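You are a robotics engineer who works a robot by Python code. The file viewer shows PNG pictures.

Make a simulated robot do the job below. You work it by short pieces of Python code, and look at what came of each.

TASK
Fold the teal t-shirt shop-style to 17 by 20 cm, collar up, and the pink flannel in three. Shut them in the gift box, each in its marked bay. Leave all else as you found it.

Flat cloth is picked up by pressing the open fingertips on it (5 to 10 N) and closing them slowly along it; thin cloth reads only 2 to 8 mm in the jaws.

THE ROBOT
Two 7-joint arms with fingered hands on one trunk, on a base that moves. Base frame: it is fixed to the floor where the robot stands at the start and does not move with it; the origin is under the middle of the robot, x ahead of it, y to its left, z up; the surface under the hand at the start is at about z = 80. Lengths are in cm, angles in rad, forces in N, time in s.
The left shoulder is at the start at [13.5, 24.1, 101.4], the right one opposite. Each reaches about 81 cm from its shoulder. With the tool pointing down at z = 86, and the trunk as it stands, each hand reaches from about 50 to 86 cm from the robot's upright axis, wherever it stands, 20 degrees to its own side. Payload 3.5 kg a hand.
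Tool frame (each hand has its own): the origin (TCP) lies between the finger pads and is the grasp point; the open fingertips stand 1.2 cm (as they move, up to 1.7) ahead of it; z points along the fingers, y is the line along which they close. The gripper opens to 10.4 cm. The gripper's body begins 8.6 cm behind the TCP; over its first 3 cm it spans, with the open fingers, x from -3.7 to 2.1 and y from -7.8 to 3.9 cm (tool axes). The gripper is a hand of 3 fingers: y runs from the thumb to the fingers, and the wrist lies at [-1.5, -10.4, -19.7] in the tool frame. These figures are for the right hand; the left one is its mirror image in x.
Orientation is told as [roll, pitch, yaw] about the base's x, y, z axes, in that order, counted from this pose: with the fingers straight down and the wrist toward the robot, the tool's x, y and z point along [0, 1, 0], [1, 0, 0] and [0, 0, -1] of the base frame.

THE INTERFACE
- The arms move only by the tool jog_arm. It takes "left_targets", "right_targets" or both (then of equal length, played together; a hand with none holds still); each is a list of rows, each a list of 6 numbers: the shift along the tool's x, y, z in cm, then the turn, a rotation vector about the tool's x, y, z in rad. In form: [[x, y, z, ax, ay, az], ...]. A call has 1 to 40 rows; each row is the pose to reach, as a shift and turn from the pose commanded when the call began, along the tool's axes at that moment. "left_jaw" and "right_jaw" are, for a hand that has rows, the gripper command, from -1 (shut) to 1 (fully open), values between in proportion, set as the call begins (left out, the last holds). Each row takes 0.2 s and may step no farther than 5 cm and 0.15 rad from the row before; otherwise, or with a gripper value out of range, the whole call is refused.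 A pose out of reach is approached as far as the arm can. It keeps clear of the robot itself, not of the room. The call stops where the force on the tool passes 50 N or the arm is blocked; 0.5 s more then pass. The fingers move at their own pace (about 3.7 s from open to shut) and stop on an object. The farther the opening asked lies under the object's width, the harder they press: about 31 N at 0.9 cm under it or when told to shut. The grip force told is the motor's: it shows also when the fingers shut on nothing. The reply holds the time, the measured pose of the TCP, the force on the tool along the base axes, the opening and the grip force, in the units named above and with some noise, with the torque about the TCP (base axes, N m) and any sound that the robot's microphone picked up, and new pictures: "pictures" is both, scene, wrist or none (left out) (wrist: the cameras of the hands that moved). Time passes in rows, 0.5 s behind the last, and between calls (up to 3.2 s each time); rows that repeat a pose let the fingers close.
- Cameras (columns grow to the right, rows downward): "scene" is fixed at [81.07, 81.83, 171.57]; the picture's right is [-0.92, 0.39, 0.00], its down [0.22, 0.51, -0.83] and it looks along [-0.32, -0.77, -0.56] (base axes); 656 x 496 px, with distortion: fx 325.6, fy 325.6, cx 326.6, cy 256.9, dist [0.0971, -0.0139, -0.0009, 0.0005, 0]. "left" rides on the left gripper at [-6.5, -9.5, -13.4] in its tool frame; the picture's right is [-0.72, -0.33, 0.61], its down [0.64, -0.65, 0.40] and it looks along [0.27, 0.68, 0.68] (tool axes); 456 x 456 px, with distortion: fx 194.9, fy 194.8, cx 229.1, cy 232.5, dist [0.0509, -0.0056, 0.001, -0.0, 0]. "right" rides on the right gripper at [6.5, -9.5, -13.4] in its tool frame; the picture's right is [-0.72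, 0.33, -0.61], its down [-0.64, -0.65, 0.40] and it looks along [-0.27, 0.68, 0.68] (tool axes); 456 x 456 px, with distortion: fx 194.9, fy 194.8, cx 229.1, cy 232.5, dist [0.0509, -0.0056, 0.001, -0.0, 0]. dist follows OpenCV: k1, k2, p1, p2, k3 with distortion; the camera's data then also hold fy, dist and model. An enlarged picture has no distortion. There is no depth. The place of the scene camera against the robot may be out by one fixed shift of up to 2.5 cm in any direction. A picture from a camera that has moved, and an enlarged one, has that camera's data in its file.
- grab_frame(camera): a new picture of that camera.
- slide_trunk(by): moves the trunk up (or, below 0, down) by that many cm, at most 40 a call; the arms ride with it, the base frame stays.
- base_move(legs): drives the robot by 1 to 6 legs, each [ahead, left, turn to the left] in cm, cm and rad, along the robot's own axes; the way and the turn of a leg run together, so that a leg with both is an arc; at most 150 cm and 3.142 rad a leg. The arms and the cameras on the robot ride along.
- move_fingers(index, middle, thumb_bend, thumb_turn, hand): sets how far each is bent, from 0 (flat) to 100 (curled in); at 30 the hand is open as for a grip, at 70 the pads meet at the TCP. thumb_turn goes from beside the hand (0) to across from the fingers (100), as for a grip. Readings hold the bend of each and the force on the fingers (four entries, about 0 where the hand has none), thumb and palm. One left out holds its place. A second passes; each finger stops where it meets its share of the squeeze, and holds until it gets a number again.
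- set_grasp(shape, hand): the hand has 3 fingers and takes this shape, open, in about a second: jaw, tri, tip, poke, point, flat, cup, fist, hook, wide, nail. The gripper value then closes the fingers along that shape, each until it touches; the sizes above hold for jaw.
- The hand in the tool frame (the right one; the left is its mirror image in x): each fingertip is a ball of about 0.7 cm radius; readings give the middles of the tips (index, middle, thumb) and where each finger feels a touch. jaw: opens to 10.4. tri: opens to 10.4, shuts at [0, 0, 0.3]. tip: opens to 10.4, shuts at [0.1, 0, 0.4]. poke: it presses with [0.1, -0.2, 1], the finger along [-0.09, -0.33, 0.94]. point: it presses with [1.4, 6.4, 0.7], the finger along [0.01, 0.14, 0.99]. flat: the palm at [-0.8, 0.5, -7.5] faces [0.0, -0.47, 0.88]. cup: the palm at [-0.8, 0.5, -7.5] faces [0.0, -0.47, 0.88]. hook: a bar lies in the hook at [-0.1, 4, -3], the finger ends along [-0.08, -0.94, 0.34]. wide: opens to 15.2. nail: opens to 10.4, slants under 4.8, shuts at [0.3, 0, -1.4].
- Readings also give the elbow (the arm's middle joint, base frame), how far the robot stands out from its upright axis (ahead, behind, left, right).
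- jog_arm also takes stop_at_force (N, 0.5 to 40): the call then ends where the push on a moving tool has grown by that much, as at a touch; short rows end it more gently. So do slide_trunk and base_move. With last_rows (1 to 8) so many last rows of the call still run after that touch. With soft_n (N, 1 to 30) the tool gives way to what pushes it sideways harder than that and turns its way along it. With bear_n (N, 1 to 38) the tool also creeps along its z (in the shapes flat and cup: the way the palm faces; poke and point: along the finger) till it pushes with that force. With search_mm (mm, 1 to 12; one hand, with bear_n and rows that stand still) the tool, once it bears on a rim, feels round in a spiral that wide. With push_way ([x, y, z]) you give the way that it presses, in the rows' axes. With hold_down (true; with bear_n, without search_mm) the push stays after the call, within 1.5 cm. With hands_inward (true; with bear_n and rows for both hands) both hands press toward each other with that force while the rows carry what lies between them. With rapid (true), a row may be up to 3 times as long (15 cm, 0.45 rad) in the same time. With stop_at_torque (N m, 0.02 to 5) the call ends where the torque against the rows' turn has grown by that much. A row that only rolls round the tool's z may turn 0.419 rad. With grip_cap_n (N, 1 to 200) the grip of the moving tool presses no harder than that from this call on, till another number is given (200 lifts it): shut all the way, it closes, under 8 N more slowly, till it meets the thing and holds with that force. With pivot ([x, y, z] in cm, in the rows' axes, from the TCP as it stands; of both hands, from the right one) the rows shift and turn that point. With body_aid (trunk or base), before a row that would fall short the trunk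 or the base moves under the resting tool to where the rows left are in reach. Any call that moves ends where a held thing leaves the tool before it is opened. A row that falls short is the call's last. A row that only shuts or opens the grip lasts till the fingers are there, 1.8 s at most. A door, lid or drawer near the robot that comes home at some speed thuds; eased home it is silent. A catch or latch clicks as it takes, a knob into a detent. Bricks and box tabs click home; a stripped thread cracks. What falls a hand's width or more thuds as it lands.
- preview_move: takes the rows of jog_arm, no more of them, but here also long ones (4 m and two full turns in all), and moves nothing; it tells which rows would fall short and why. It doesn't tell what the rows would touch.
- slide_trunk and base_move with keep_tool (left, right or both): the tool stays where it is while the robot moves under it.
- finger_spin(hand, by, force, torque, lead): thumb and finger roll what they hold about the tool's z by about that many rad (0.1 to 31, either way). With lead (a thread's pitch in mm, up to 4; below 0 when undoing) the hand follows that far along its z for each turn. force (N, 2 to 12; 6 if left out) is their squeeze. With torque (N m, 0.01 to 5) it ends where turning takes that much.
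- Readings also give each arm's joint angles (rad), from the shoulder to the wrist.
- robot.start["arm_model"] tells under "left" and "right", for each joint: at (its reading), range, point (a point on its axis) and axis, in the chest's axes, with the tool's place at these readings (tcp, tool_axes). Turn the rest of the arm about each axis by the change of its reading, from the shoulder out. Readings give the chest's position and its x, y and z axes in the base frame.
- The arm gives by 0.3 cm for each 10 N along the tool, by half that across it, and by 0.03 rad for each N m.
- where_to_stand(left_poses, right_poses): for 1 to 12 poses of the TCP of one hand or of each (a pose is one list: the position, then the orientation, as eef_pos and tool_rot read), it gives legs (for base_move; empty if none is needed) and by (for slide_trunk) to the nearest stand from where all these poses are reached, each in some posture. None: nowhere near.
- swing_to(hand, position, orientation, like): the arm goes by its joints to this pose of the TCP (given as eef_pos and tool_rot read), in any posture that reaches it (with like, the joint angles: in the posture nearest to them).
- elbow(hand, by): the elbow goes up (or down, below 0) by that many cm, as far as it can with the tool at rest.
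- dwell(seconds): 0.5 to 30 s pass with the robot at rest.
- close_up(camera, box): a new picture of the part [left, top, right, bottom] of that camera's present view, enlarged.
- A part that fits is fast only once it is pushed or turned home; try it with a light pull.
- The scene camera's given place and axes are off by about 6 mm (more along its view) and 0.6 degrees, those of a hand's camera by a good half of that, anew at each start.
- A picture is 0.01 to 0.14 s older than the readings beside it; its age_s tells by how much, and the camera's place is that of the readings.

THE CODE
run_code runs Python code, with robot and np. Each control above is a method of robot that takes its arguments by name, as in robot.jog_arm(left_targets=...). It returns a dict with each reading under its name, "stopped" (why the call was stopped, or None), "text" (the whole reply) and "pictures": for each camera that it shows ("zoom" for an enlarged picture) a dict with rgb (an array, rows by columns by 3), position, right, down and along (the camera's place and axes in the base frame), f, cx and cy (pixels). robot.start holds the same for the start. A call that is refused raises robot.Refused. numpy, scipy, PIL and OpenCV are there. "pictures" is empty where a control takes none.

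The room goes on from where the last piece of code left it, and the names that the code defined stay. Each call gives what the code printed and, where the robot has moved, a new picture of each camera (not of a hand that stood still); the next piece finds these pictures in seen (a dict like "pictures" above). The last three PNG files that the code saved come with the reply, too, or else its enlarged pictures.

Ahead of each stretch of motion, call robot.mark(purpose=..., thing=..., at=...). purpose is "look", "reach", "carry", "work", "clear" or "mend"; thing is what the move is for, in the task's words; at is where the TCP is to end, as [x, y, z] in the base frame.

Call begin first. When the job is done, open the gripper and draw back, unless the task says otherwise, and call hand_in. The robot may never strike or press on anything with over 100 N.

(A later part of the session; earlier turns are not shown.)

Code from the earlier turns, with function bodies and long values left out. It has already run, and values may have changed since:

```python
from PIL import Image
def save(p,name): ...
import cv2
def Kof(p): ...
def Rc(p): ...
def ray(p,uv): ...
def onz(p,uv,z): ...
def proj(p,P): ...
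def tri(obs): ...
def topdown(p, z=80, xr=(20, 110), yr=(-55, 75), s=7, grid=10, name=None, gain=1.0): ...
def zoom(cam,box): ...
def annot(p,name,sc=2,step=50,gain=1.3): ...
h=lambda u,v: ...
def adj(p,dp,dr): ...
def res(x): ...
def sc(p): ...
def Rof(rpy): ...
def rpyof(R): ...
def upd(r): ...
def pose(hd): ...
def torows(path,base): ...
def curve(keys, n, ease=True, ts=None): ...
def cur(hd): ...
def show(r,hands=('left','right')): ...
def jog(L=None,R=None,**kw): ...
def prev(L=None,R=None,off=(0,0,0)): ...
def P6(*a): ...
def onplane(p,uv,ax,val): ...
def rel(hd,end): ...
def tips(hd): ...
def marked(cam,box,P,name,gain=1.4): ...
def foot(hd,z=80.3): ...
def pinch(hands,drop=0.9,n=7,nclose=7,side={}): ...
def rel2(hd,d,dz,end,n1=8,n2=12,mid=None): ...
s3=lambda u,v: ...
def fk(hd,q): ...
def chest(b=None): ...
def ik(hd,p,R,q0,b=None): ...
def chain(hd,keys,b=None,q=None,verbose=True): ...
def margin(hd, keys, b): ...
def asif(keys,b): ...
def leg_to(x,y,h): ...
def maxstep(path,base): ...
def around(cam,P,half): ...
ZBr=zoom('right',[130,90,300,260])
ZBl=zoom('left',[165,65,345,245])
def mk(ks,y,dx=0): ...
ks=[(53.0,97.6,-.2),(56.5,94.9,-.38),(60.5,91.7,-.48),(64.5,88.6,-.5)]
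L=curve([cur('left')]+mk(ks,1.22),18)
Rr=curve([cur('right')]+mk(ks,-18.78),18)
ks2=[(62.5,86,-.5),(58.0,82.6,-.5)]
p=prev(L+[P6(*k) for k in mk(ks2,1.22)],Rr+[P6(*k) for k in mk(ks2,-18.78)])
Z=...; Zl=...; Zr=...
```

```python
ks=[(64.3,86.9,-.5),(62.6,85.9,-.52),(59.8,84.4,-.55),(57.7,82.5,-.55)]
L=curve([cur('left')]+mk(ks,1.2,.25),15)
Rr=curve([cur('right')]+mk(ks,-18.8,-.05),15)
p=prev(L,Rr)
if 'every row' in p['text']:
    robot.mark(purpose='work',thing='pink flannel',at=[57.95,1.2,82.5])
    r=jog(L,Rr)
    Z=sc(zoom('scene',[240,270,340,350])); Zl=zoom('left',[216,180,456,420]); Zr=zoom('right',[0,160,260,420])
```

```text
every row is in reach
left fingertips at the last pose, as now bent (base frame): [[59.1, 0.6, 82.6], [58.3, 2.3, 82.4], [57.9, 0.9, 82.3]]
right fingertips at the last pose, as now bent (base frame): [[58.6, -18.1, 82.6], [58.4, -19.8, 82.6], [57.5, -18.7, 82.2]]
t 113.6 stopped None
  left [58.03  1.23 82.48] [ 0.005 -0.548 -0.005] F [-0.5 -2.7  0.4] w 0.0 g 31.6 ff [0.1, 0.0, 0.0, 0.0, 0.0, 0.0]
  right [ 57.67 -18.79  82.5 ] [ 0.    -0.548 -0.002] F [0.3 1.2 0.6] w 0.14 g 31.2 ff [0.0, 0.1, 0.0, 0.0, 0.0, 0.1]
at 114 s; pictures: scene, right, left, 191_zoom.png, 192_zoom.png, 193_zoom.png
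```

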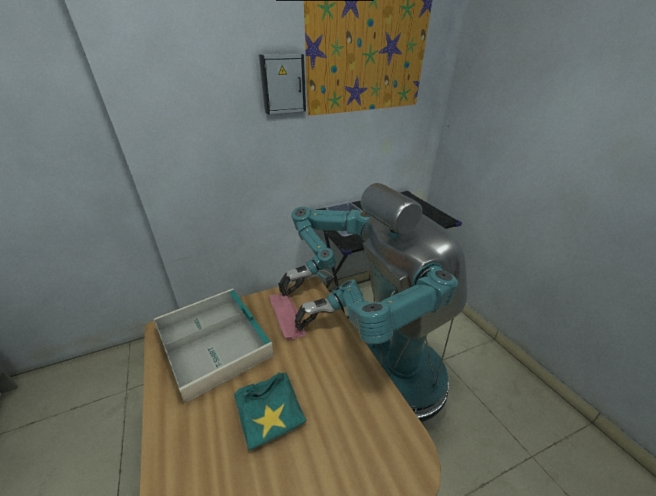

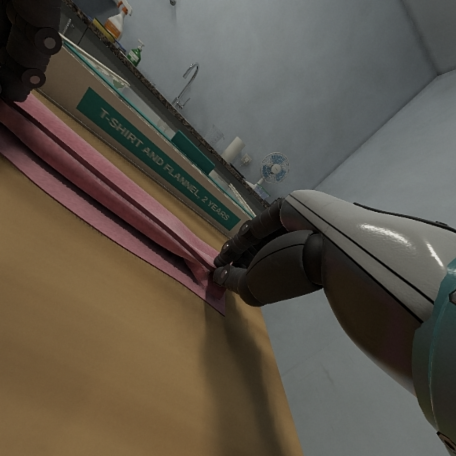

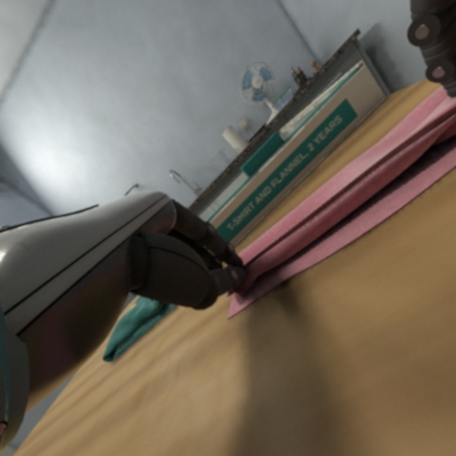

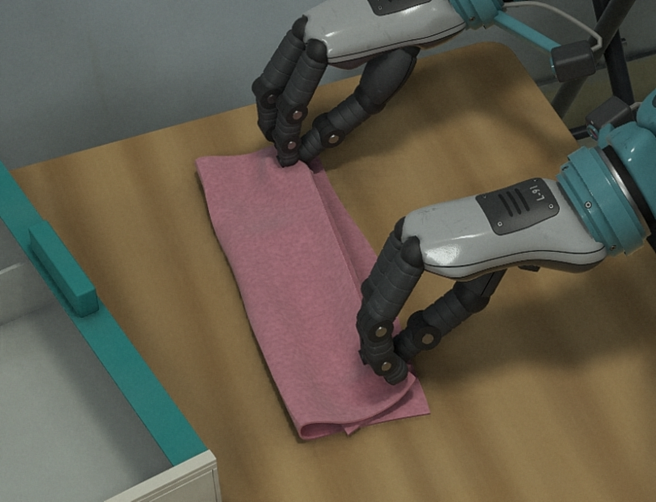

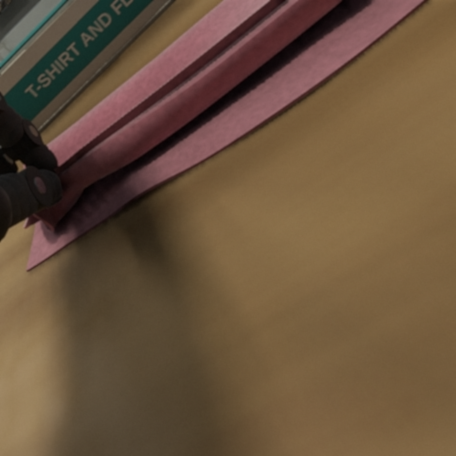

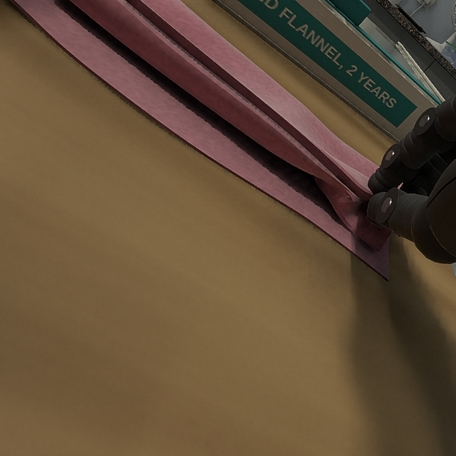

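```python
print('crease A',onz(Z,[(300,437),(268,365),(240,290),(212,220),(197,162)],80.5))
print('edge A',onz(Z,[(431,414),(380,262),(322,162)],80.15))
print('flap B corner',onz(Z,[(348,434)],80.5))
print('ridge',onz(Z,[(355,285),(315,180)],82.3))
```

```text
crease A [[ 64.343   3.178  80.5  ]
 [ 64.493  -2.9    80.5  ]
 [ 64.359  -9.633  80.5  ]
 [ 64.333 -16.505  80.5  ]
 [ 63.807 -22.434  80.5  ]]
edge A [[ 56.778   4.125  80.15 ]
 [ 55.494  -9.006  80.15 ]
 [ 56.026 -19.613  80.15 ]]
flap B corner [[61.751  4.021 80.5  ]]
ridge [[ 58.149  -5.493  82.3  ]
 [ 57.574 -15.642  82.3  ]]
at 114 s; pictures: none, as the robot has not moved
```

```python
a=lambda u,v:((u+.5)/1.6-.5,(v+.5)/1.6-.5); b=lambda u,v:((u+.5)/1.6-.5-456,(v+.5)/1.6-.5)
B={}
for n,(pr,pl) in dict(h_LB=((330,305),(1098,381)),h_LF=((313,319),(1113,392)),h_RB=((431,427),(1173,256)),h_RF=((417,440),(1190,256)),h_LFb=((299,338),(1121,408)),h_RFb=((401,458),(1206,277)),
                      FLb=((32,193),(1063,713)),FLt=((74,84),(991,655)),divB=((577,323),(924,300))).items():
    X,e=tri([(ZBr,a(*pr)),(ZBl,b(*pl))]);B[n]=X;print(n,X,np.round(e,2))
print('FR top',onz(ZBl,[b(1361,32)],86.25),'FR bot',onz(ZBl,[b(1397,138)],79.95),'BR top',onz(ZBl,[b(992,133)],86.25),'BL top',onz(ZBr,[a(396,47)],86.25))
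O=np.array([70.05,7.8,0]); u=np.array([98.06-70.0,13.78-7.79,0]); u/=np.linalg.norm(u); v=np.array([u[1],-u[0],0]); yawB=np.arctan2(u[1],u[0]); print(u,v,yawB)
def tobox(P): P=np.array(P,float); return np.array([(P-O)@u,(P-O)@v,P[2]])
def frombox(a,b,z): return O+a*u+b*v+np.array([0,0,z])
for n in B: print(n,tobox(B[n]))
print(tobox([105.39,-19.67,86.3]),tobox([102.2,-7.53,84.2]),tobox([98.06,13.78,86]))
```

```text
h_LB [74.829 -5.074 87.463] [0.03 0.03]
h_LF [74.285 -5.144 86.717] [0.03 0.03]
h_RB [ 76.435 -11.946  87.338] [0. 0.]
h_RF [ 75.478 -12.194  87.114] [0.12 0.12]
h_LFb [74.597 -5.091 85.331] [0.16 0.16]
h_RFb [ 75.47  -12.322  85.696] [0.06 0.06]
FLb [70.611  8.25  79.272] [0.09 0.09]
FLt [70.13   7.785 86.075] [0.01 0.01]
divB [103.266  -7.261  83.916] [0.09 0.09]
FR top [[ 77.244 -25.462  86.25 ]] FR bot [[ 77.644 -25.946  79.95 ]] BR top [[105.608 -19.57   86.25 ]] BL top [[98.261 13.787 86.25 ]]
[0.978 0.209 0.   ] [ 0.209 -0.978  0.   ] 0.21031438447447162
h_LB [ 1.986 13.588 87.463]
h_LF [ 1.439 13.543 86.717]
h_RB [ 2.122 20.644 87.338]
h_RF [ 1.134 20.687 87.114]
h_LFb [ 1.756 13.556 85.331]
h_RFb [ 1.099 20.81  85.696]
FLb [ 0.642 -0.323 79.272]
FLt [ 0.075  0.032 86.075]
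divB [29.34  21.664 83.916]
[28.826 34.243 86.3  ] [28.241 21.704 84.2  ] [28.641 -0.001 86.   ]
at 114 s; pictures: none, as the robot has not moved
```

```python
cl,cr=cur('left'),cur('right')
def rl(c,end):
    k=c+[-.7,0,.3,0,0,0]
    return curve([c,k],5,ease=False)+curve([k,k+[-1.2,0,3.5,0,0,0],end],10)
L=rl(cl,[56,9,96,0,0,0]); Rr=rl(cr,[56,-20,96,0,-.3,.2])
p=prev(L,Rr)
if 'every row' in p['text']:
    robot.mark(purpose='clear',thing='pink flannel',at=[56,9,96])
    r=jog(L,Rr,left_jaw=-.5,right_jaw=-.5)
    Z=sc(zoom('scene',[240,270,340,350])); 
    a=topdown(Z,z=80.6,xr=(48,72),yr=(-26,10),s=15,grid=5,gain=1.4)
    b=topdown(r['pictures'].get('right') or robot.grab_frame(camera='right')['pictures']['right'],z=80.6,xr=(48,72),yr=(-26,10),s=15,grid=5,gain=1.3)
    c=topdown(robot.grab_frame(camera='left')['pictures']['left'],z=80.6,xr=(48,72),yr=(-26,10),s=15,grid=5,gain=1.0)
    Image.fromarray(np.hstack([a,b,c])).save('td.png'); save(Z,'z.png')
```

```text
right hand would fall short: row 6, 7, 8, 9, 10, 11, 12, 13 (row 6: joint 4 at its end (1 is at the shoulder); short by 0.3 cm and 0.0 rad; another posture of the arm reaches the last pose; with body_aid the robot looks for a place from which the rows are in reach)
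left fingertips at the last pose, as now bent (base frame): [[56.9, 8.4, 95.5], [56.1, 10.1, 95.8], [55.7, 8.7, 95.9]]
right fingertips at the last pose, as now bent (base frame): [[56.7, -19.1, 95.8], [56.8, -20.8, 95.9], [55.7, -19.9, 95.8]]
at 114 s; pictures: scene
```

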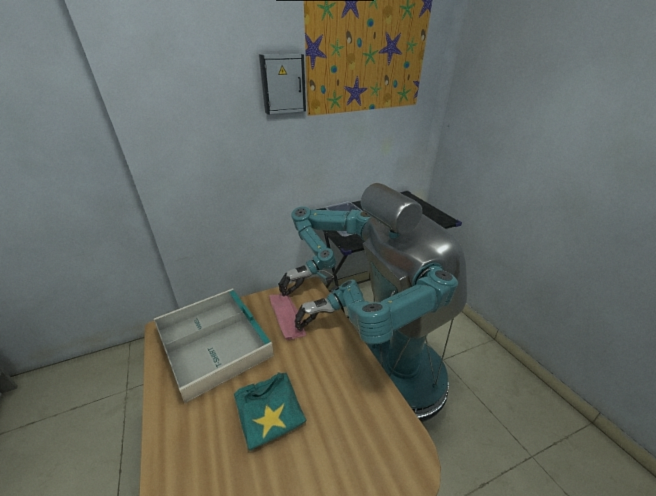

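```python
def rl(c,end):
    k=c+[-.5,0,.3,0,.02,0]
    return curve([c,k],5,ease=False)+curve([k,k+[-.8,0,3.5,0,.15,0],end],9)
L=rl(cl,[56,9,96,0,0,0]); Rr=rl(cr,[57.5,-20,96,0,-.2,.2])
p=prev(L,Rr)
if 'every row' in p['text']:
    robot.mark(purpose='clear',thing='pink flannel',at=[56,9,96])
    r=jog(L,Rr,left_jaw=-.5,right_jaw=-.5)
    Z=sc(zoom('scene',[240,270,340,350])); 
    a=topdown(Z,z=80.6,xr=(48,72),yr=(-26,10),s=15,grid=5,gain=1.4)
    b=topdown(robot.grab_frame(camera='right')['pictures']['right'],z=80.6,xr=(48,72),yr=(-26,10),s=15,grid=5,gain=1.3)
    c=topdown(robot.grab_frame(camera='left')['pictures']['left'],z=80.6,xr=(48,72),yr=(-26,10),s=15,grid=5,gain=1.0)
    Image.fromarray(np.hstack([a,b,c])).save('td.png'); save(Z,'z.png')
```

```text
every row is in reach
left fingertips at the last pose, as now bent (base frame): [[56.9, 8.4, 95.5], [56.1, 10.1, 95.8], [55.7, 8.7, 95.9]]
right fingertips at the last pose, as now bent (base frame): [[58.2, -19.1, 95.8], [58.3, -20.8, 95.8], [57.2, -19.9, 95.8]]
t 116.9 stopped None
  left [55.94  9.03 95.97] [ 0.002 -0.005  0.003] F [ 0.  -0.3 -0.2] w 2.48 g 0.0 ff [0.1, 0.0, 0.0, 0.0, 0.0, 0.0]
  right [ 57.46 -20.04  96.02] [-0.005 -0.202  0.199] F [-0.2 -0.2  0.4] w 2.59 g 0.0 ff [0.0, 0.1, 0.0, 0.0, 0.0, 0.1]
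at 117 s; pictures: scene, right, left, td.png, z.png
```

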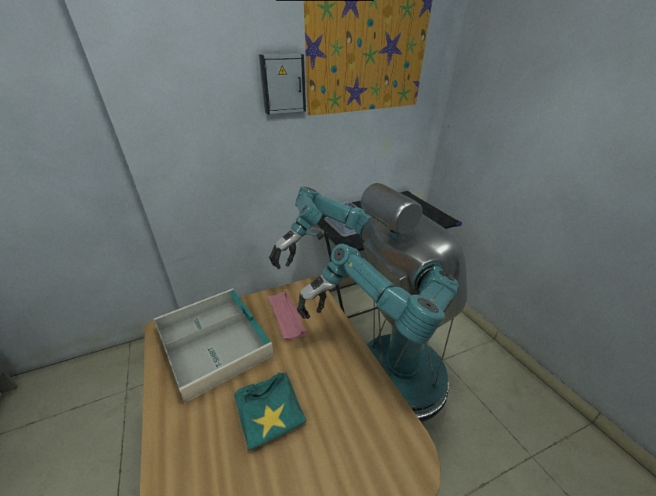

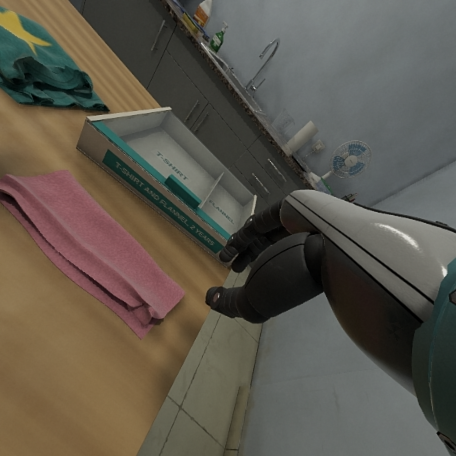

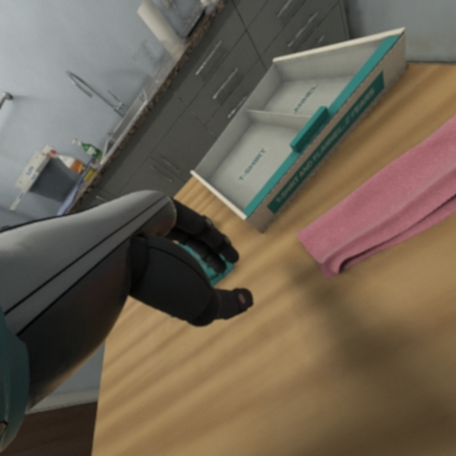

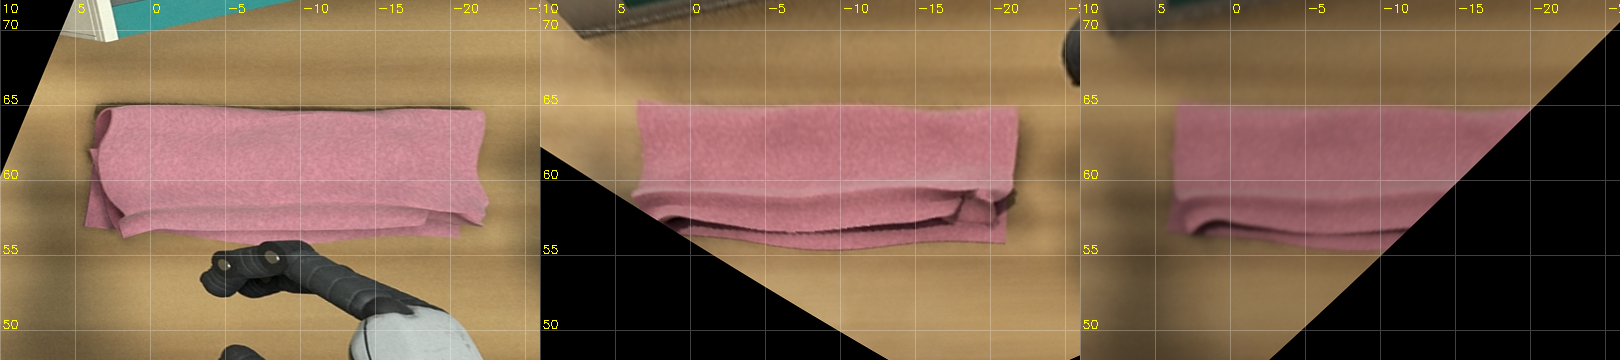

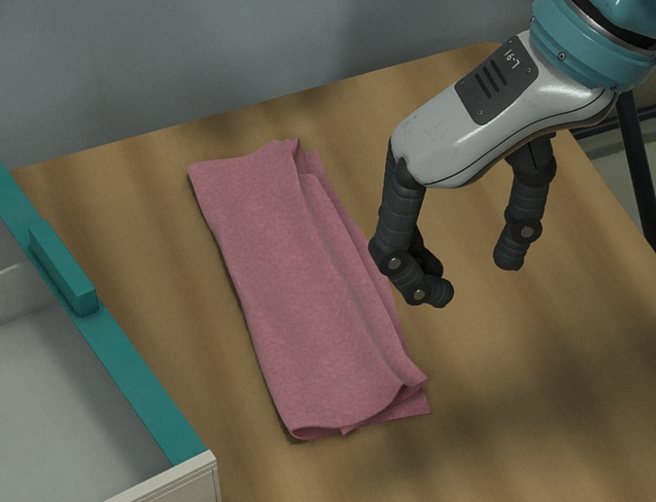

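```python
Zr=zoom('right',[90,240,200,350]); Zl=zoom('left',[290,180,400,290]); Z=zoom('scene',[276,316,312,344])
Image.fromarray(np.clip(np.hstack([Zr['rgb']*1.3,Zl['rgb'],cv2.resize(Z['rgb'],(600,456))*1.3]),0,255).astype(np.uint8)).save('m.png')
def K(a,b,z,pitch=0,dyaw=0,roll=0): return list(np.r_[frombox(a,b,z),roll,pitch,yawB+dyaw])
lid=[K(1.5,17.1,86.9,-.3),K(14,17.1,86.9,-.3),K(27.5,17.1,86.9,-.3)]
fl=[[60,-17,81.7,0,0,1.5],K(26,28,104,-.4),K(5.5,28,82.5)]
sh=[[76,32,82,0,0,-1.5],K(25,11,100,-.4),K(6,11,83)]
for b in [(15,0,0),(15,5,.1),(15,3,.2),(16,-3,0)]:
    print(b,'\n lid',margin('right',lid,b),'\n fl',margin('right',fl,b),'\n sh',margin('left',sh,b))
for x in (84,88,92,96):
    print(x,end=' '); prev(None,[P6(x,-22,83,0,0,0)])
```

```text
(15, 0, 0) 
 lid [(np.float64(0.0), 33.2, 0.39), (np.float64(0.0), 45.7, 0.84), (np.float64(0.7), 58.3, 0.17)] 
 fl [(np.float64(0.0), 32.5, 0.35), (np.float64(0.4), 58.3, 0.17), (np.float64(0.0), 42.9, 0.82)] 
 sh [(np.float64(0.0), 51.7, 0.48), (np.float64(0.0), 57.8, 0.19), (np.float64(0.0), 47.3, 0.49)]
(15, 5, 0.1) 
 lid [(np.float64(0.0), 29.4, 0.23), (np.float64(0.0), 41.9, 0.78), (np.float64(0.0), 55.4, 0.72)] 
 fl [(np.float64(0.0), 31.6, 0.32), (np.float64(0.0), 56.4, 0.67), (np.float64(0.0), 40.8, 0.7)] 
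 sh [(np.float64(0.0), 52.2, 0.51), (np.float64(3.7), 57.7, 0.05), (np.float64(0.0), 53.0, 0.14)]
(15, 3, 0.2) 
 lid [(np.float64(0.0), 27.3, 0.15), (np.float64(0.0), 39.8, 0.68), (np.float64(0.0), 53.3, 0.91)] 
 fl [(np.float64(0.0), 29.4, 0.23), (np.float64(0.0), 54.4, 0.68), (np.float64(0.0), 38.6, 0.62)] 
 sh [(np.float64(0.0), 54.9, 0.45), (np.float64(5.5), 57.3, 0.05), (np.float64(0.3), 54.0, 0.05)]
(16, -3, 0) 
 lid [(np.float64(0.0), 33.4, 0.39), (np.float64(0.0), 45.7, 0.77), (np.float64(0.6), 58.3, 0.17)] 
 fl [(np.float64(0.0), 31.3, 0.3), (np.float64(0.0), 58.2, 0.29), (np.float64(0.0), 42.2, 0.79)] 
 sh [(np.float64(0.0), 51.9, 0.45), (np.float64(0.0), 55.7, 0.39), (np.float64(0.0), 44.8, 0.3)]
84 every row is in reach
right fingertips at the last pose, as now bent (base frame): [[86.0, -21.3, 82.6], [86.0, -23.0, 82.6], [81.9, -21.9, 82.7]]
88 right hand would fall short: row 1 (row 1: the arm is stretched; short by 3.3 cm and 0.035 rad; the last pose is in reach with the trunk moved by -10.0 cm; with body_aid the robot looks for a place from which the rows are in reach)
right fingertips at the last pose, as now bent (base frame): [[90.0, -21.3, 82.6], [90.0, -23.0, 82.6], [85.9, -21.9, 82.7]]
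92 right hand would fall short: row 1 (row 1: the arm is stretched; short by 7.2 cm and 0.052 rad; no clear posture reaches the last pose from here; it does with the base 20.0 cm ahead and 0.0 to the left; with body_aid the robot looks for a place from which the rows are in reach)
right fingertips at the last pose, as now bent (base frame): [[94.0, -21.2, 82.6], [94.0, -22.9, 82.6], [89.9, -21.9, 82.7]]
96 right hand would fall short: row 1 (row 1: the arm is stretched; short by 11.1 cm and 0.087 rad; no clear posture reaches the last pose from here; it does with the base 20.0 cm ahead and 0.0 to the left; with body_aid the robot looks for a place from which the rows are in reach)
right fingertips at the last pose, as now bent (base frame): [[98.0, -21.2, 82.6], [98.0, -22.9, 82.6], [93.9, -21.9, 82.7]]
at 117 s; pictures: scene, m.png
```

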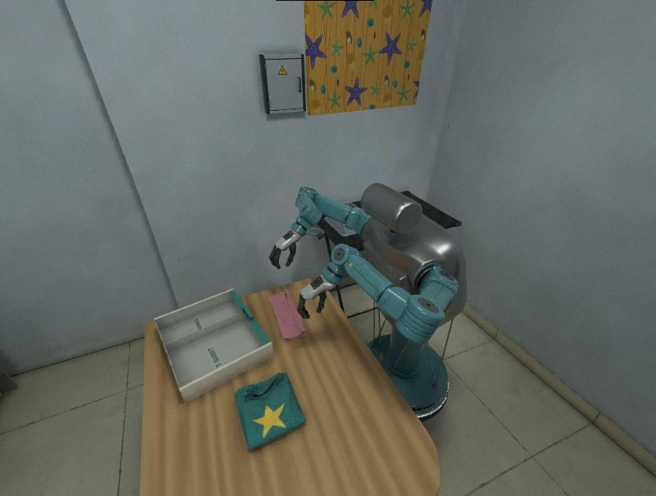

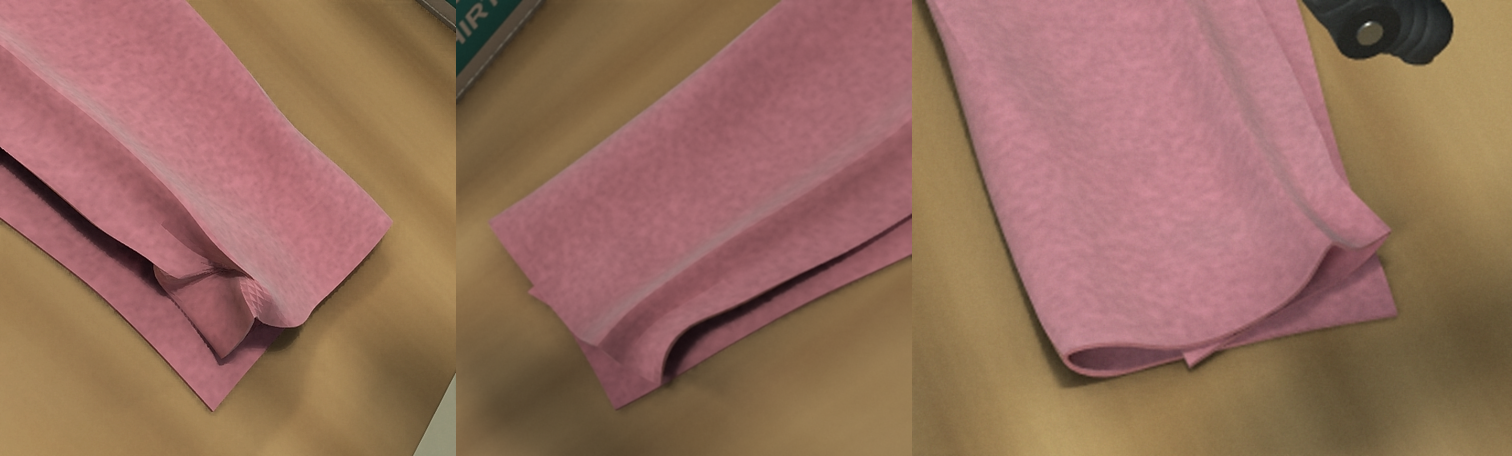

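```python
robot.mark(purpose='reach',thing='gift box lid',at=[71.5,-14,96])
r=upd(robot.base_move(legs=[leg_to(15.8,-0.5,.03)])); show(r); print(r['robot x, y, heading'])
```

```text
t 118.5 stopped None
  left [69.84 14.27 95.9 ] [ 0.002 -0.005  0.019] F [0.4 0.2 0.3] w 2.48 g 0.2 ff [0.1, 0.1, 0.0, 0.0, 0.1, 0.0]
  right [ 71.84 -14.71  95.95] [-0.005 -0.202  0.213] F [-0.3 -0.2  0.1] w 2.59 g 0.1 ff [0.0, 0.0, 0.0, 0.1, 0.0, 0.0]
[16.6, 0.3, 0.031]
at 119 s; pictures: scene, right, left
```

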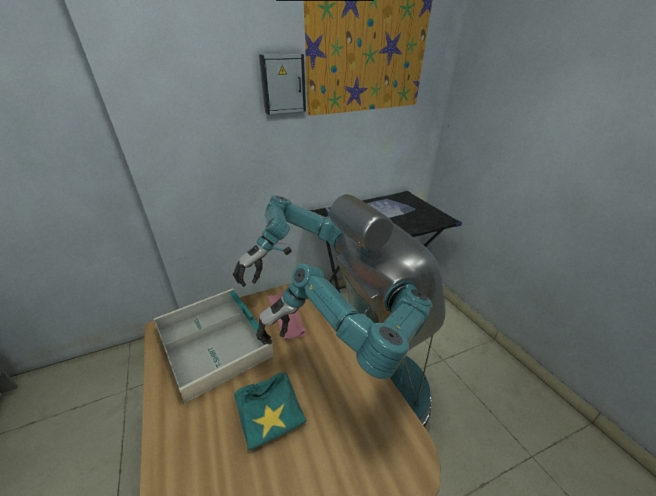

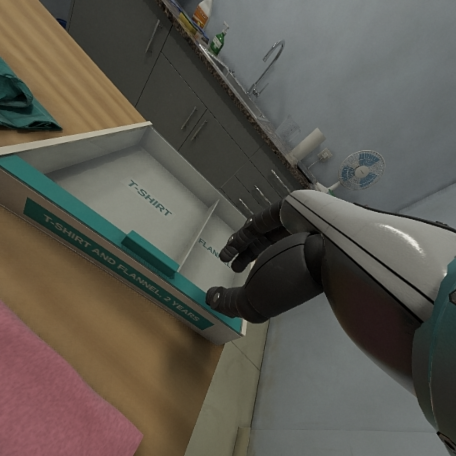

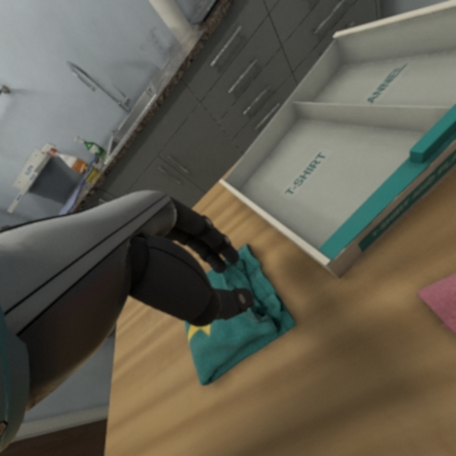

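```python
Zr=zoom('right',[105,210,195,300]); Zl=zoom('left',[376,95,456,175]); Z=sc(zoom('scene',[228,296,268,328]))
def dots(Z,P,g=1.3):
    im=np.clip(Z['rgb']*g,0,255).astype(np.uint8)
    for uu,vv in proj(Z,P): cv2.circle(im,(int(round(uu)),int(round(vv))),2,(255,0,0),-1)
    return im
H=[frombox(a,b,z) for a in (.9,2.1) for b in (13.55,20.7) for z in (85.6,87.4)]
Image.fromarray(np.hstack([dots(Zr,H),dots(Zl,H,1),dots(Z,H)[:456]])).save('m.png')
```

```text
at 119 s; pictures: m.png
```

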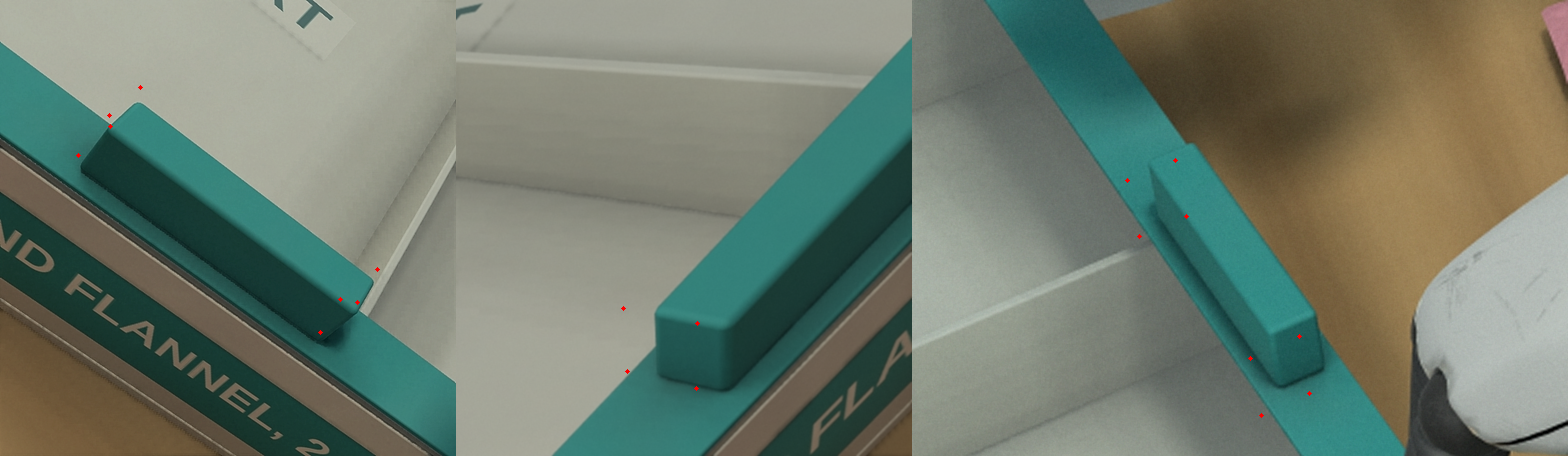

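```python
for n,pr,pl,ps in [('LBt',(138,101),(199,310),(361,332)),('LFt',(107,130),(277,326),(402,309)),('LFb',(80,167),(275,391),(412,367))]:
    X,e=tri([(Zr,pr),(Zl,pl)]); X3,e3=tri([(Zr,pr),(Zl,pl),(Z,ps)]); print(n,tobox(X),np.round(e,2),tobox(X3),np.round(e3,2))
Sr,Sl=seen['right'],seen['left']
print('BL top',tobox(tri([(Sr,(149,122)),(Sl,(219,182))])[0]),'div back',tobox(tri([(Sr,(219,200)),(Sl,(295,101))])[0]))
print('FL top',tobox(onz(Sl,[(327,266)],86.2)[0]),'FL bot',tobox(onz(Sl,[(339,277)],79.95)[0]),'FR bot',tobox(onz(Sr,[(219,347)],79.95)[0]))
```

```text
LBt [ 1.728 13.733 87.311] [0.06 0.06] [ 1.503 13.676 87.616] [0.11 0.17 0.11]
LFt [ 0.512 13.736 87.318] [0.08 0.08] [ 0.368 13.731 87.597] [0.06 0.2  0.16]
LFb [ 0.529 13.741 85.585] [0.12 0.12] [ 0.397 13.724 85.839] [0.11 0.2  0.11]
BL top [30.037 -0.501 85.201] div back [28.349 21.939 84.089]
FL top [-0.341 -0.474 86.2  ] FL bot [ 0.074 -0.307 79.95 ] FR bot [ 0.011 34.897 79.95 ]
at 119 s; pictures: none, as the robot has not moved
```

```python
g=K(1.1,17.2,87.0,-.15)
Rr=curve([cur('right'),K(0.9,17.4,90.5,-.15),g],8)
robot.mark(purpose='reach',thing='gift box lid',at=list(map(float,g[:3])))
r=jog(None,Rr)
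r=upd(robot.jog_arm(right_targets=[[0]*6],right_jaw=-1,grip_cap_n=15)); show(r,['right']); print([tobox(t) for t in tips('right')])
Zb0=zoom('scene',[140,270,300,410]); Zr=zoom('right',[150,200,310,360])
```

```text
t 120.6 stopped None
  right [74.71 -8.75 86.99] [-0.002 -0.154  0.211] F [ 0.1 -0.2 -0.1] w 2.59 g 0.1 ff [0.0, 0.0, 0.0, 0.0, 0.1, 0.1]
t 122.2 stopped None
  right [74.73 -8.76 87.11] [ 0.    -0.15   0.211] F [ 1.2 -0.3  3.3] w 0.84 g 15.0 ff [8.3, 5.5, 0.0, 0.0, 19.9, 0.0]
[array([ 2.022, 16.662, 86.892]), array([ 2.012, 18.312, 86.83 ]), array([-0.043, 17.143, 86.772])]
at 122 s; pictures: scene, right, 218_zoom.png, 219_zoom.png
```

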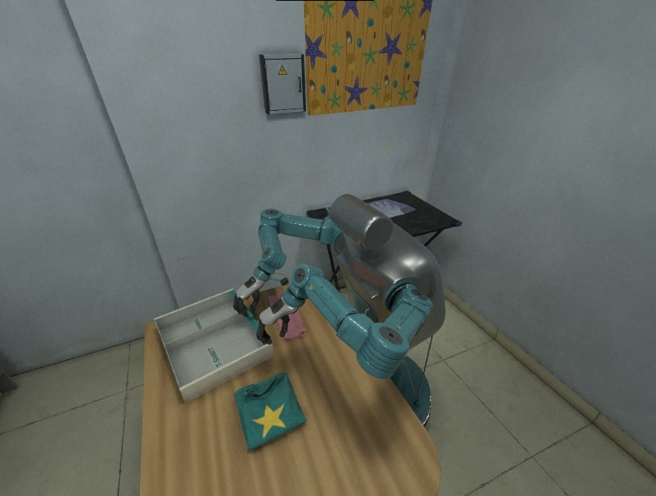

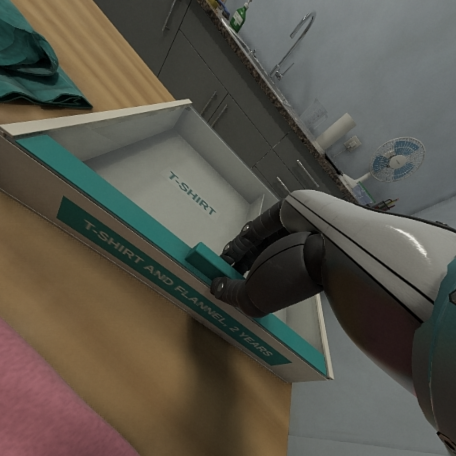

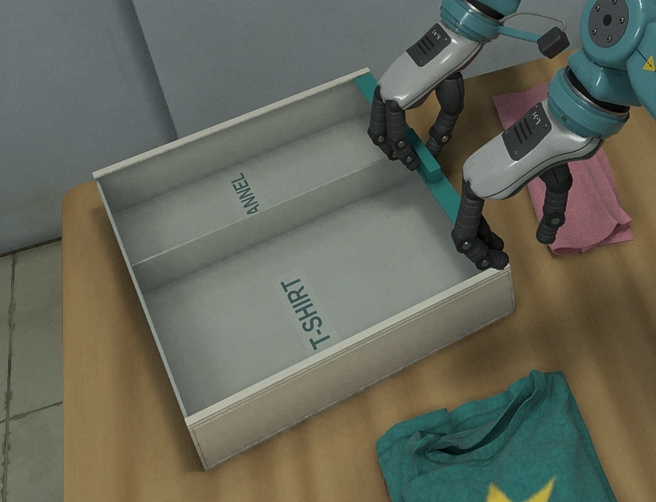

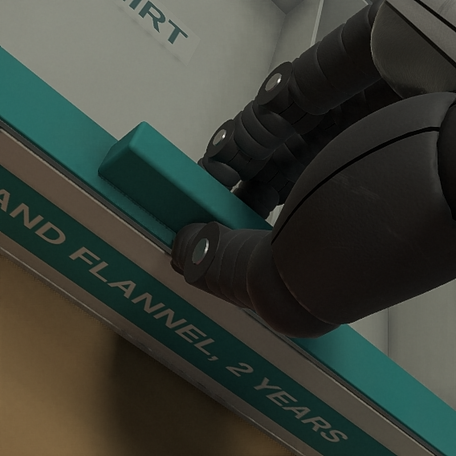

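```python
cr=cur('right')
Rr=[P6(*(cr+np.r_[u*d,0,0,0])) for d in (.4,.8,1.2,1.6,2.0)]
robot.mark(purpose='work',thing='gift box lid',at=list(map(float,cr[:3]+2*u)))
r=jog(None,Rr,stop_at_force=6); print(r['text'][:400])
Zb1=zoom('scene',[140,270,300,410])
```

```text
t 123.7 stopped None
  right [76.6  -8.36 87.12] [ 0.    -0.148  0.211] F [-2.3 -0.8  2.8] w 0.8 g 15.0 ff [7.9, 4.8, 0.0, 0.0, 23.5, 0.0]
t: 123.7
left_eef_pos: [69.83, 14.27, 95.96]
left_tool_rot: [0.002, -0.005, 0.019]
left_ft_force: [0.1, 0.3, -0.2]
left_ft_torque: [-0.05, 0.01, -0.01]
left_width: 2.48
left_grasp_force: 0.0
left_shape: jaw
left_bend: [60.0, 60.0, 60.0, 100.0]
left_finger forces: [0.0, 0.0, 0.0, 0.0, 0.1, 0.0]
left_fingertips: [[-0.58, 1.97, 0.45], [1.02, 2.07, 0.4], [0.02, -2.07, 0.28]]
left_joint angles: [2.328,
at 124 s; pictures: scene, right, 222_zoom.png
```

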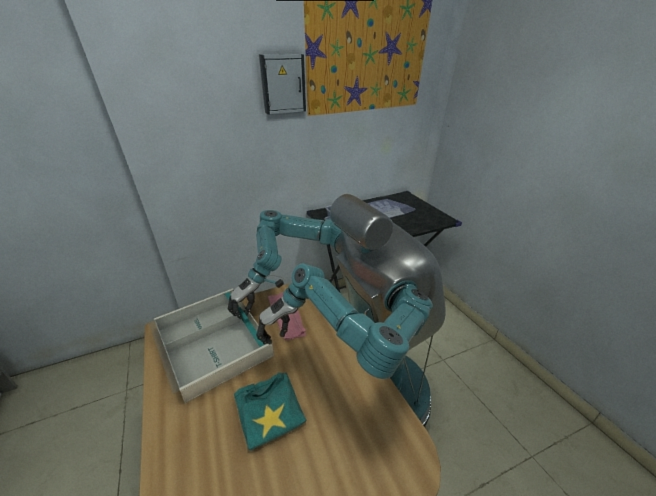

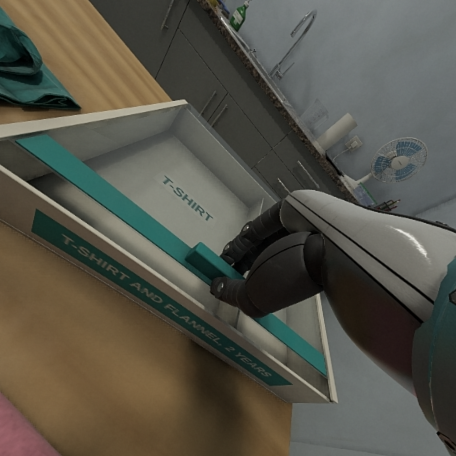

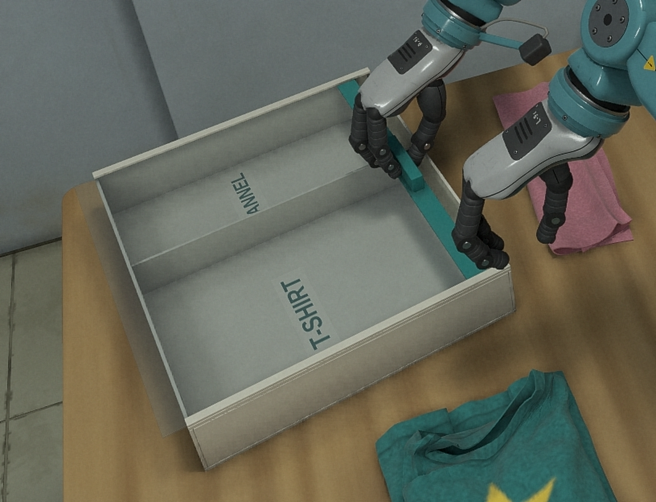

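```python
print(onz(sc(seen['scene']),[(15,388),(0,394)],0))
cr=cur('right')
Rr=[P6(*(cr+np.r_[u*d,0,-.08*d/22,0]+[0,0,-.05,0,0,0])) for d in np.linspace(0,22,45)[1:41]*1.1]
p=prev(None,Rr)
if 'every row' in p['text']:
    robot.mark(purpose='work',thing='gift box lid',at=list(map(float,cr[:3]+22*u)))
    r=jog(None,Rr,stop_at_force=7); print(r['right_ft_torque'],tobox(r['right_eef_pos']))
    Zb1=zoom('scene',[80,270,300,436])
```

```text
[[196.622 -96.411  -0.   ]
 [202.431 -95.177   0.   ]]
every row is in reach
right fingertips at the last pose, as now bent (base frame): [[98.9, -3.0, 86.8], [99.3, -4.7, 86.9], [97.1, -4.0, 86.6]]
t 133.0 stopped None
  right [98.04 -3.74 87.21] [-0.002 -0.22   0.211] F [-2.7  0.9  3.5] w 0.7 g 15.1 ff [8.4, 4.9, 0.0, 0.0, 26.4, 0.0]
[-0.08, 0.29, -0.1] [24.964 17.129 87.21 ]
at 133 s; pictures: scene, right, 226_zoom.png
```

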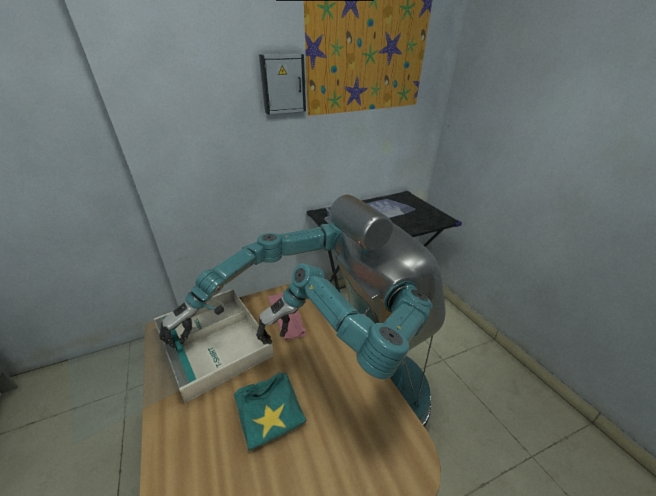

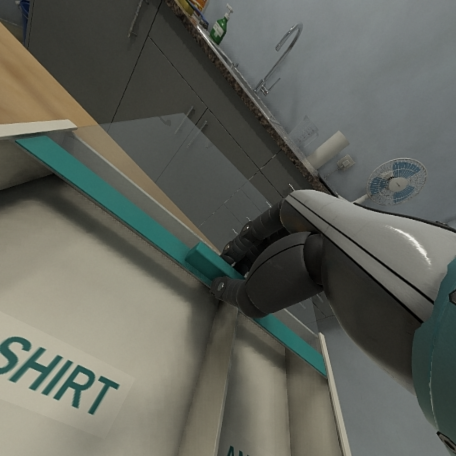

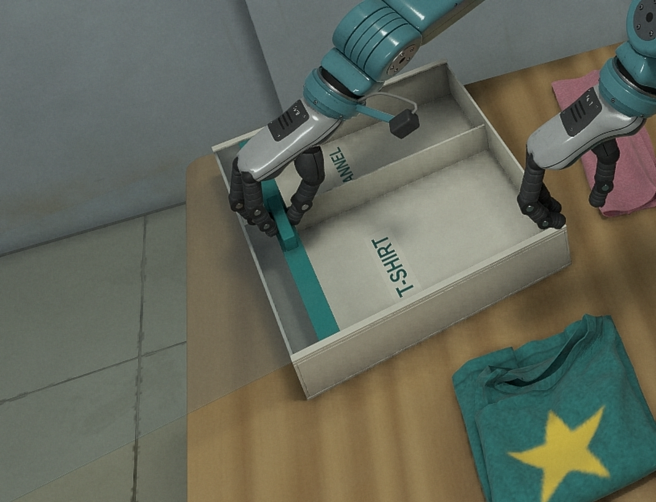

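```python
cr=cur('right')
Rr=[P6(*(cr+np.r_[u*d,0,-.04*d/2.5,0]+[0,0,-.1,0,0,0])) for d in np.linspace(0,2.6,10)[1:]]
p=prev(None,Rr)
if 'every row' in p['text']:
    robot.mark(purpose='work',thing='gift box lid',at=list(map(float,cr[:3]+2.6*u)))
    r=jog(None,Rr,stop_at_force=3); print(r['right_ft_torque'],tobox(r['right_eef_pos']))
    Zb1=zoom('scene',[80,270,300,436])
```

```text
every row is in reach
right fingertips at the last pose, as now bent (base frame): [[101.4, -2.5, 86.8], [101.9, -4.2, 86.7], [99.6, -3.5, 86.5]]
t 134.2 stopped stopped in row 3 (right hand): the force on the tool changed by as much as was asked; the commanded pose now lies on the row's line, as far along as the tool got
  right [98.47 -3.64 87.2 ] [ 0.    -0.227  0.208] F [1.8 0.5 3.7] w 0.7 g 15.3 ff [9.3, 6.4, 0.0, 0.0, 25.0, 0.1]
[-0.05, 0.33, -0.04] [25.405 17.121 87.2  ]
at 134 s; pictures: scene, right, 230_zoom.png
```

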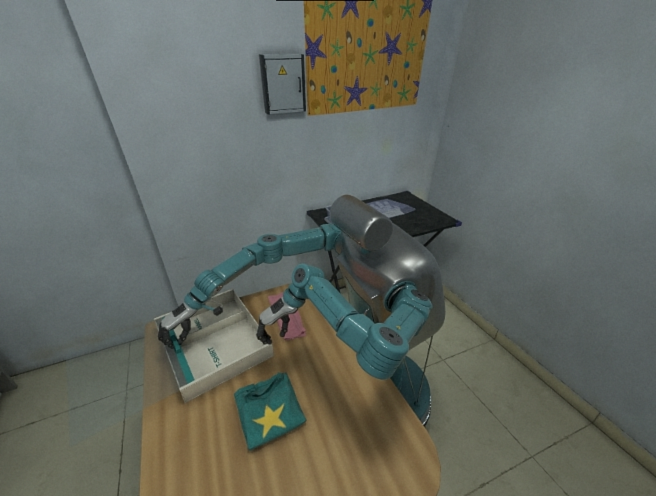

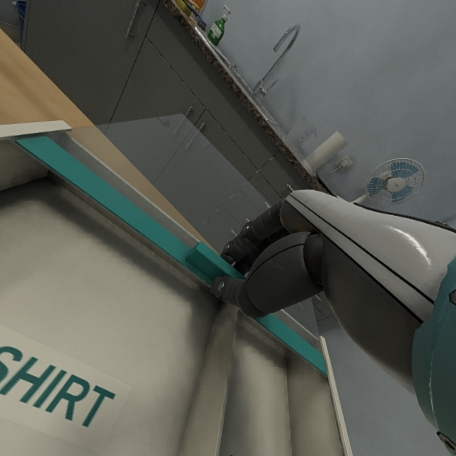

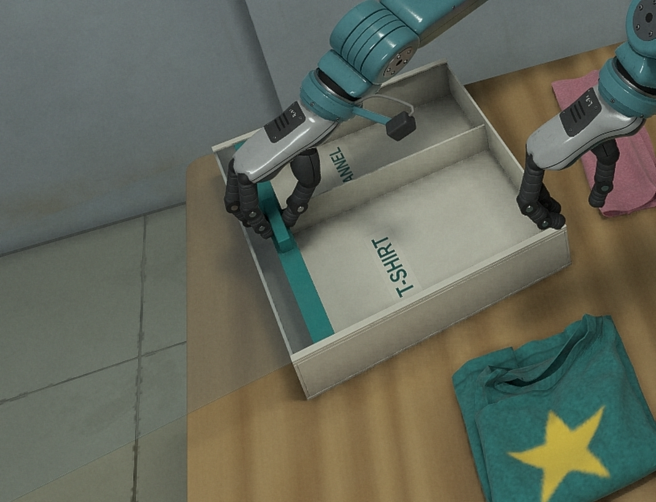

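```python
cr=cur('right')
Rr=[P6(*(cr+np.r_[u*d,0,-.03*d/2.2,0]+[0,0,-.1,0,0,0])) for d in np.linspace(0,2.2,8)[1:]]
robot.mark(purpose='work',thing='gift box lid',at=list(map(float,cr[:3]+2.2*u)))
r=jog(None,Rr,stop_at_force=7); print(r['right_ft_torque'],tobox(r['right_eef_pos']))
Zb1=zoom('scene',[80,270,300,436])
```

```text
t 136.3 stopped stopped in row 7 (right hand): the force on the tool changed by as much as was asked; the commanded pose now lies on the row's line, as far along as the tool got
  right [100.13  -3.32  87.22] [-0.002 -0.248  0.208] F [1.3 0.  2.7] w 0.7 g 15.0 ff [9.5, 6.4, 0.1, 0.1, 29.2, 0.1]
[-0.02, 0.25, -0.08] [27.096 17.155 87.22 ]
at 136 s; pictures: scene, right, 233_zoom.png
```

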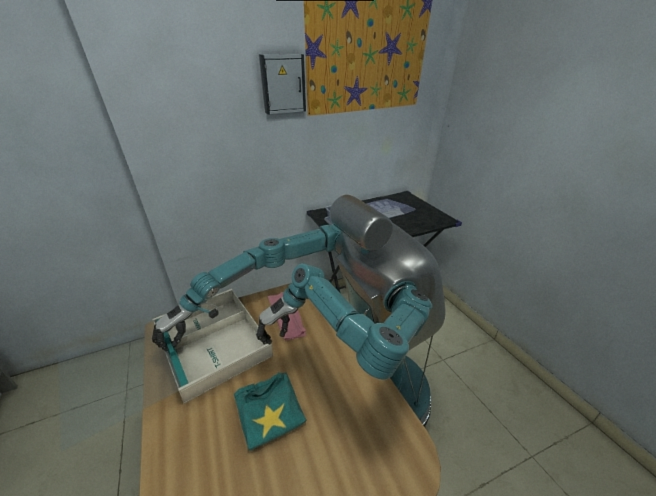

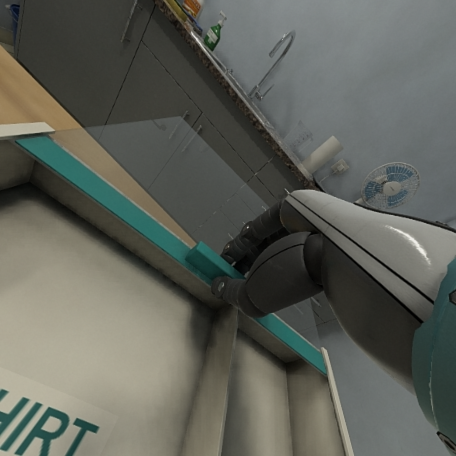

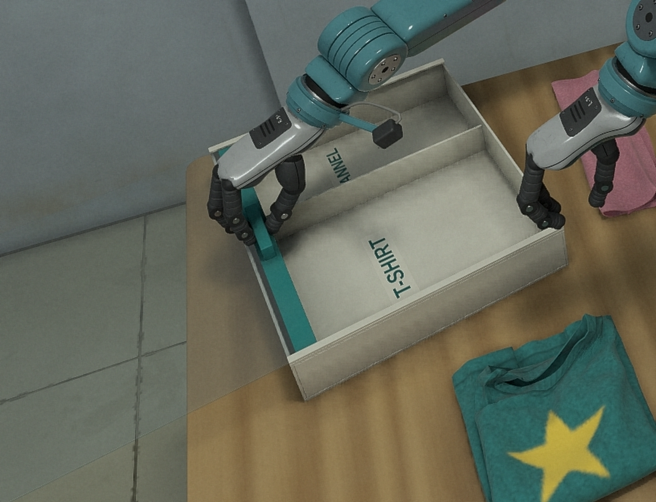

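```python
cr=cur('right'); cl=cur('left')
Rr=[P6(*cr)]*3+curve([cr,cr+[-.3,0,3.5,0,0,0],[85,-10,97,0,-.15,.35],[65,-18,98,0,0,.55]],17)
L=curve([cl,[73,27,94,0,-.08,-.8],[75.6,33.6,89,0,-.17,-1.42],[75.6,33.5,85.5,0,-.18,-1.52]],20)
print(maxstep(Rr,pose('right')),maxstep(L,pose('left')))
p=prev(L,Rr)
if 'every row' in p['text']:
    robot.mark(purpose='reach',thing='teal t-shirt',at=[75.6,33.5,85.5])
    r=jog(L,Rr,left_jaw=-.44,right_jaw=-.4,grip_cap_n=200)
    print(tips('left'))
    Zl=marked('left',[180,150,420,390],np.r_[foot('left',80.0),foot('left',81.0)],'l.png',1.1); Z=sc(zoom('scene',[220,360,340,460])); save(Z,'z.png')
    c=topdown(Zl,z=81,xr=(62,90),yr=(12,42),s=18,grid=2,gain=1.1,name='td.png')
```

```text
(np.float64(3.6763741128570873), 0.03976421726508216) (np.float64(1.636691301809281), 0.1090914708285062)
every row is in reach
left fingertips at the last pose, as now bent (base frame): [[75.1, 31.4, 85.4], [76.8, 31.5, 85.4], [75.5, 35.5, 84.8]]
right fingertips at the last pose, as now bent (base frame): [[65.4, -17.2, 96.6], [66.5, -18.7, 96.5], [64.0, -18.8, 96.8]]
t 140.8 stopped None
  left [75.58 33.53 85.44] [ 0.002 -0.178 -1.522] F [ 0.1  1.2 -0.4] w 2.73 g 0.0 ff [0.0, 0.0, 0.0, 0.1, 0.0, 0.0]
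  right [ 65.02 -18.22  96.95] [-0.007 -0.017  0.553] F [ 0.7 -0.1  0.6] w 3.15 g 0.1 ff [0.0, 0.1, 0.1, 0.1, 0.0, 0.1]
[[75.143 31.218 85.485]
 [76.803 31.472 85.376]
 [75.554 35.72  84.731]]
at 141 s; pictures: scene, right, left, l.png, z.png, td.png
```

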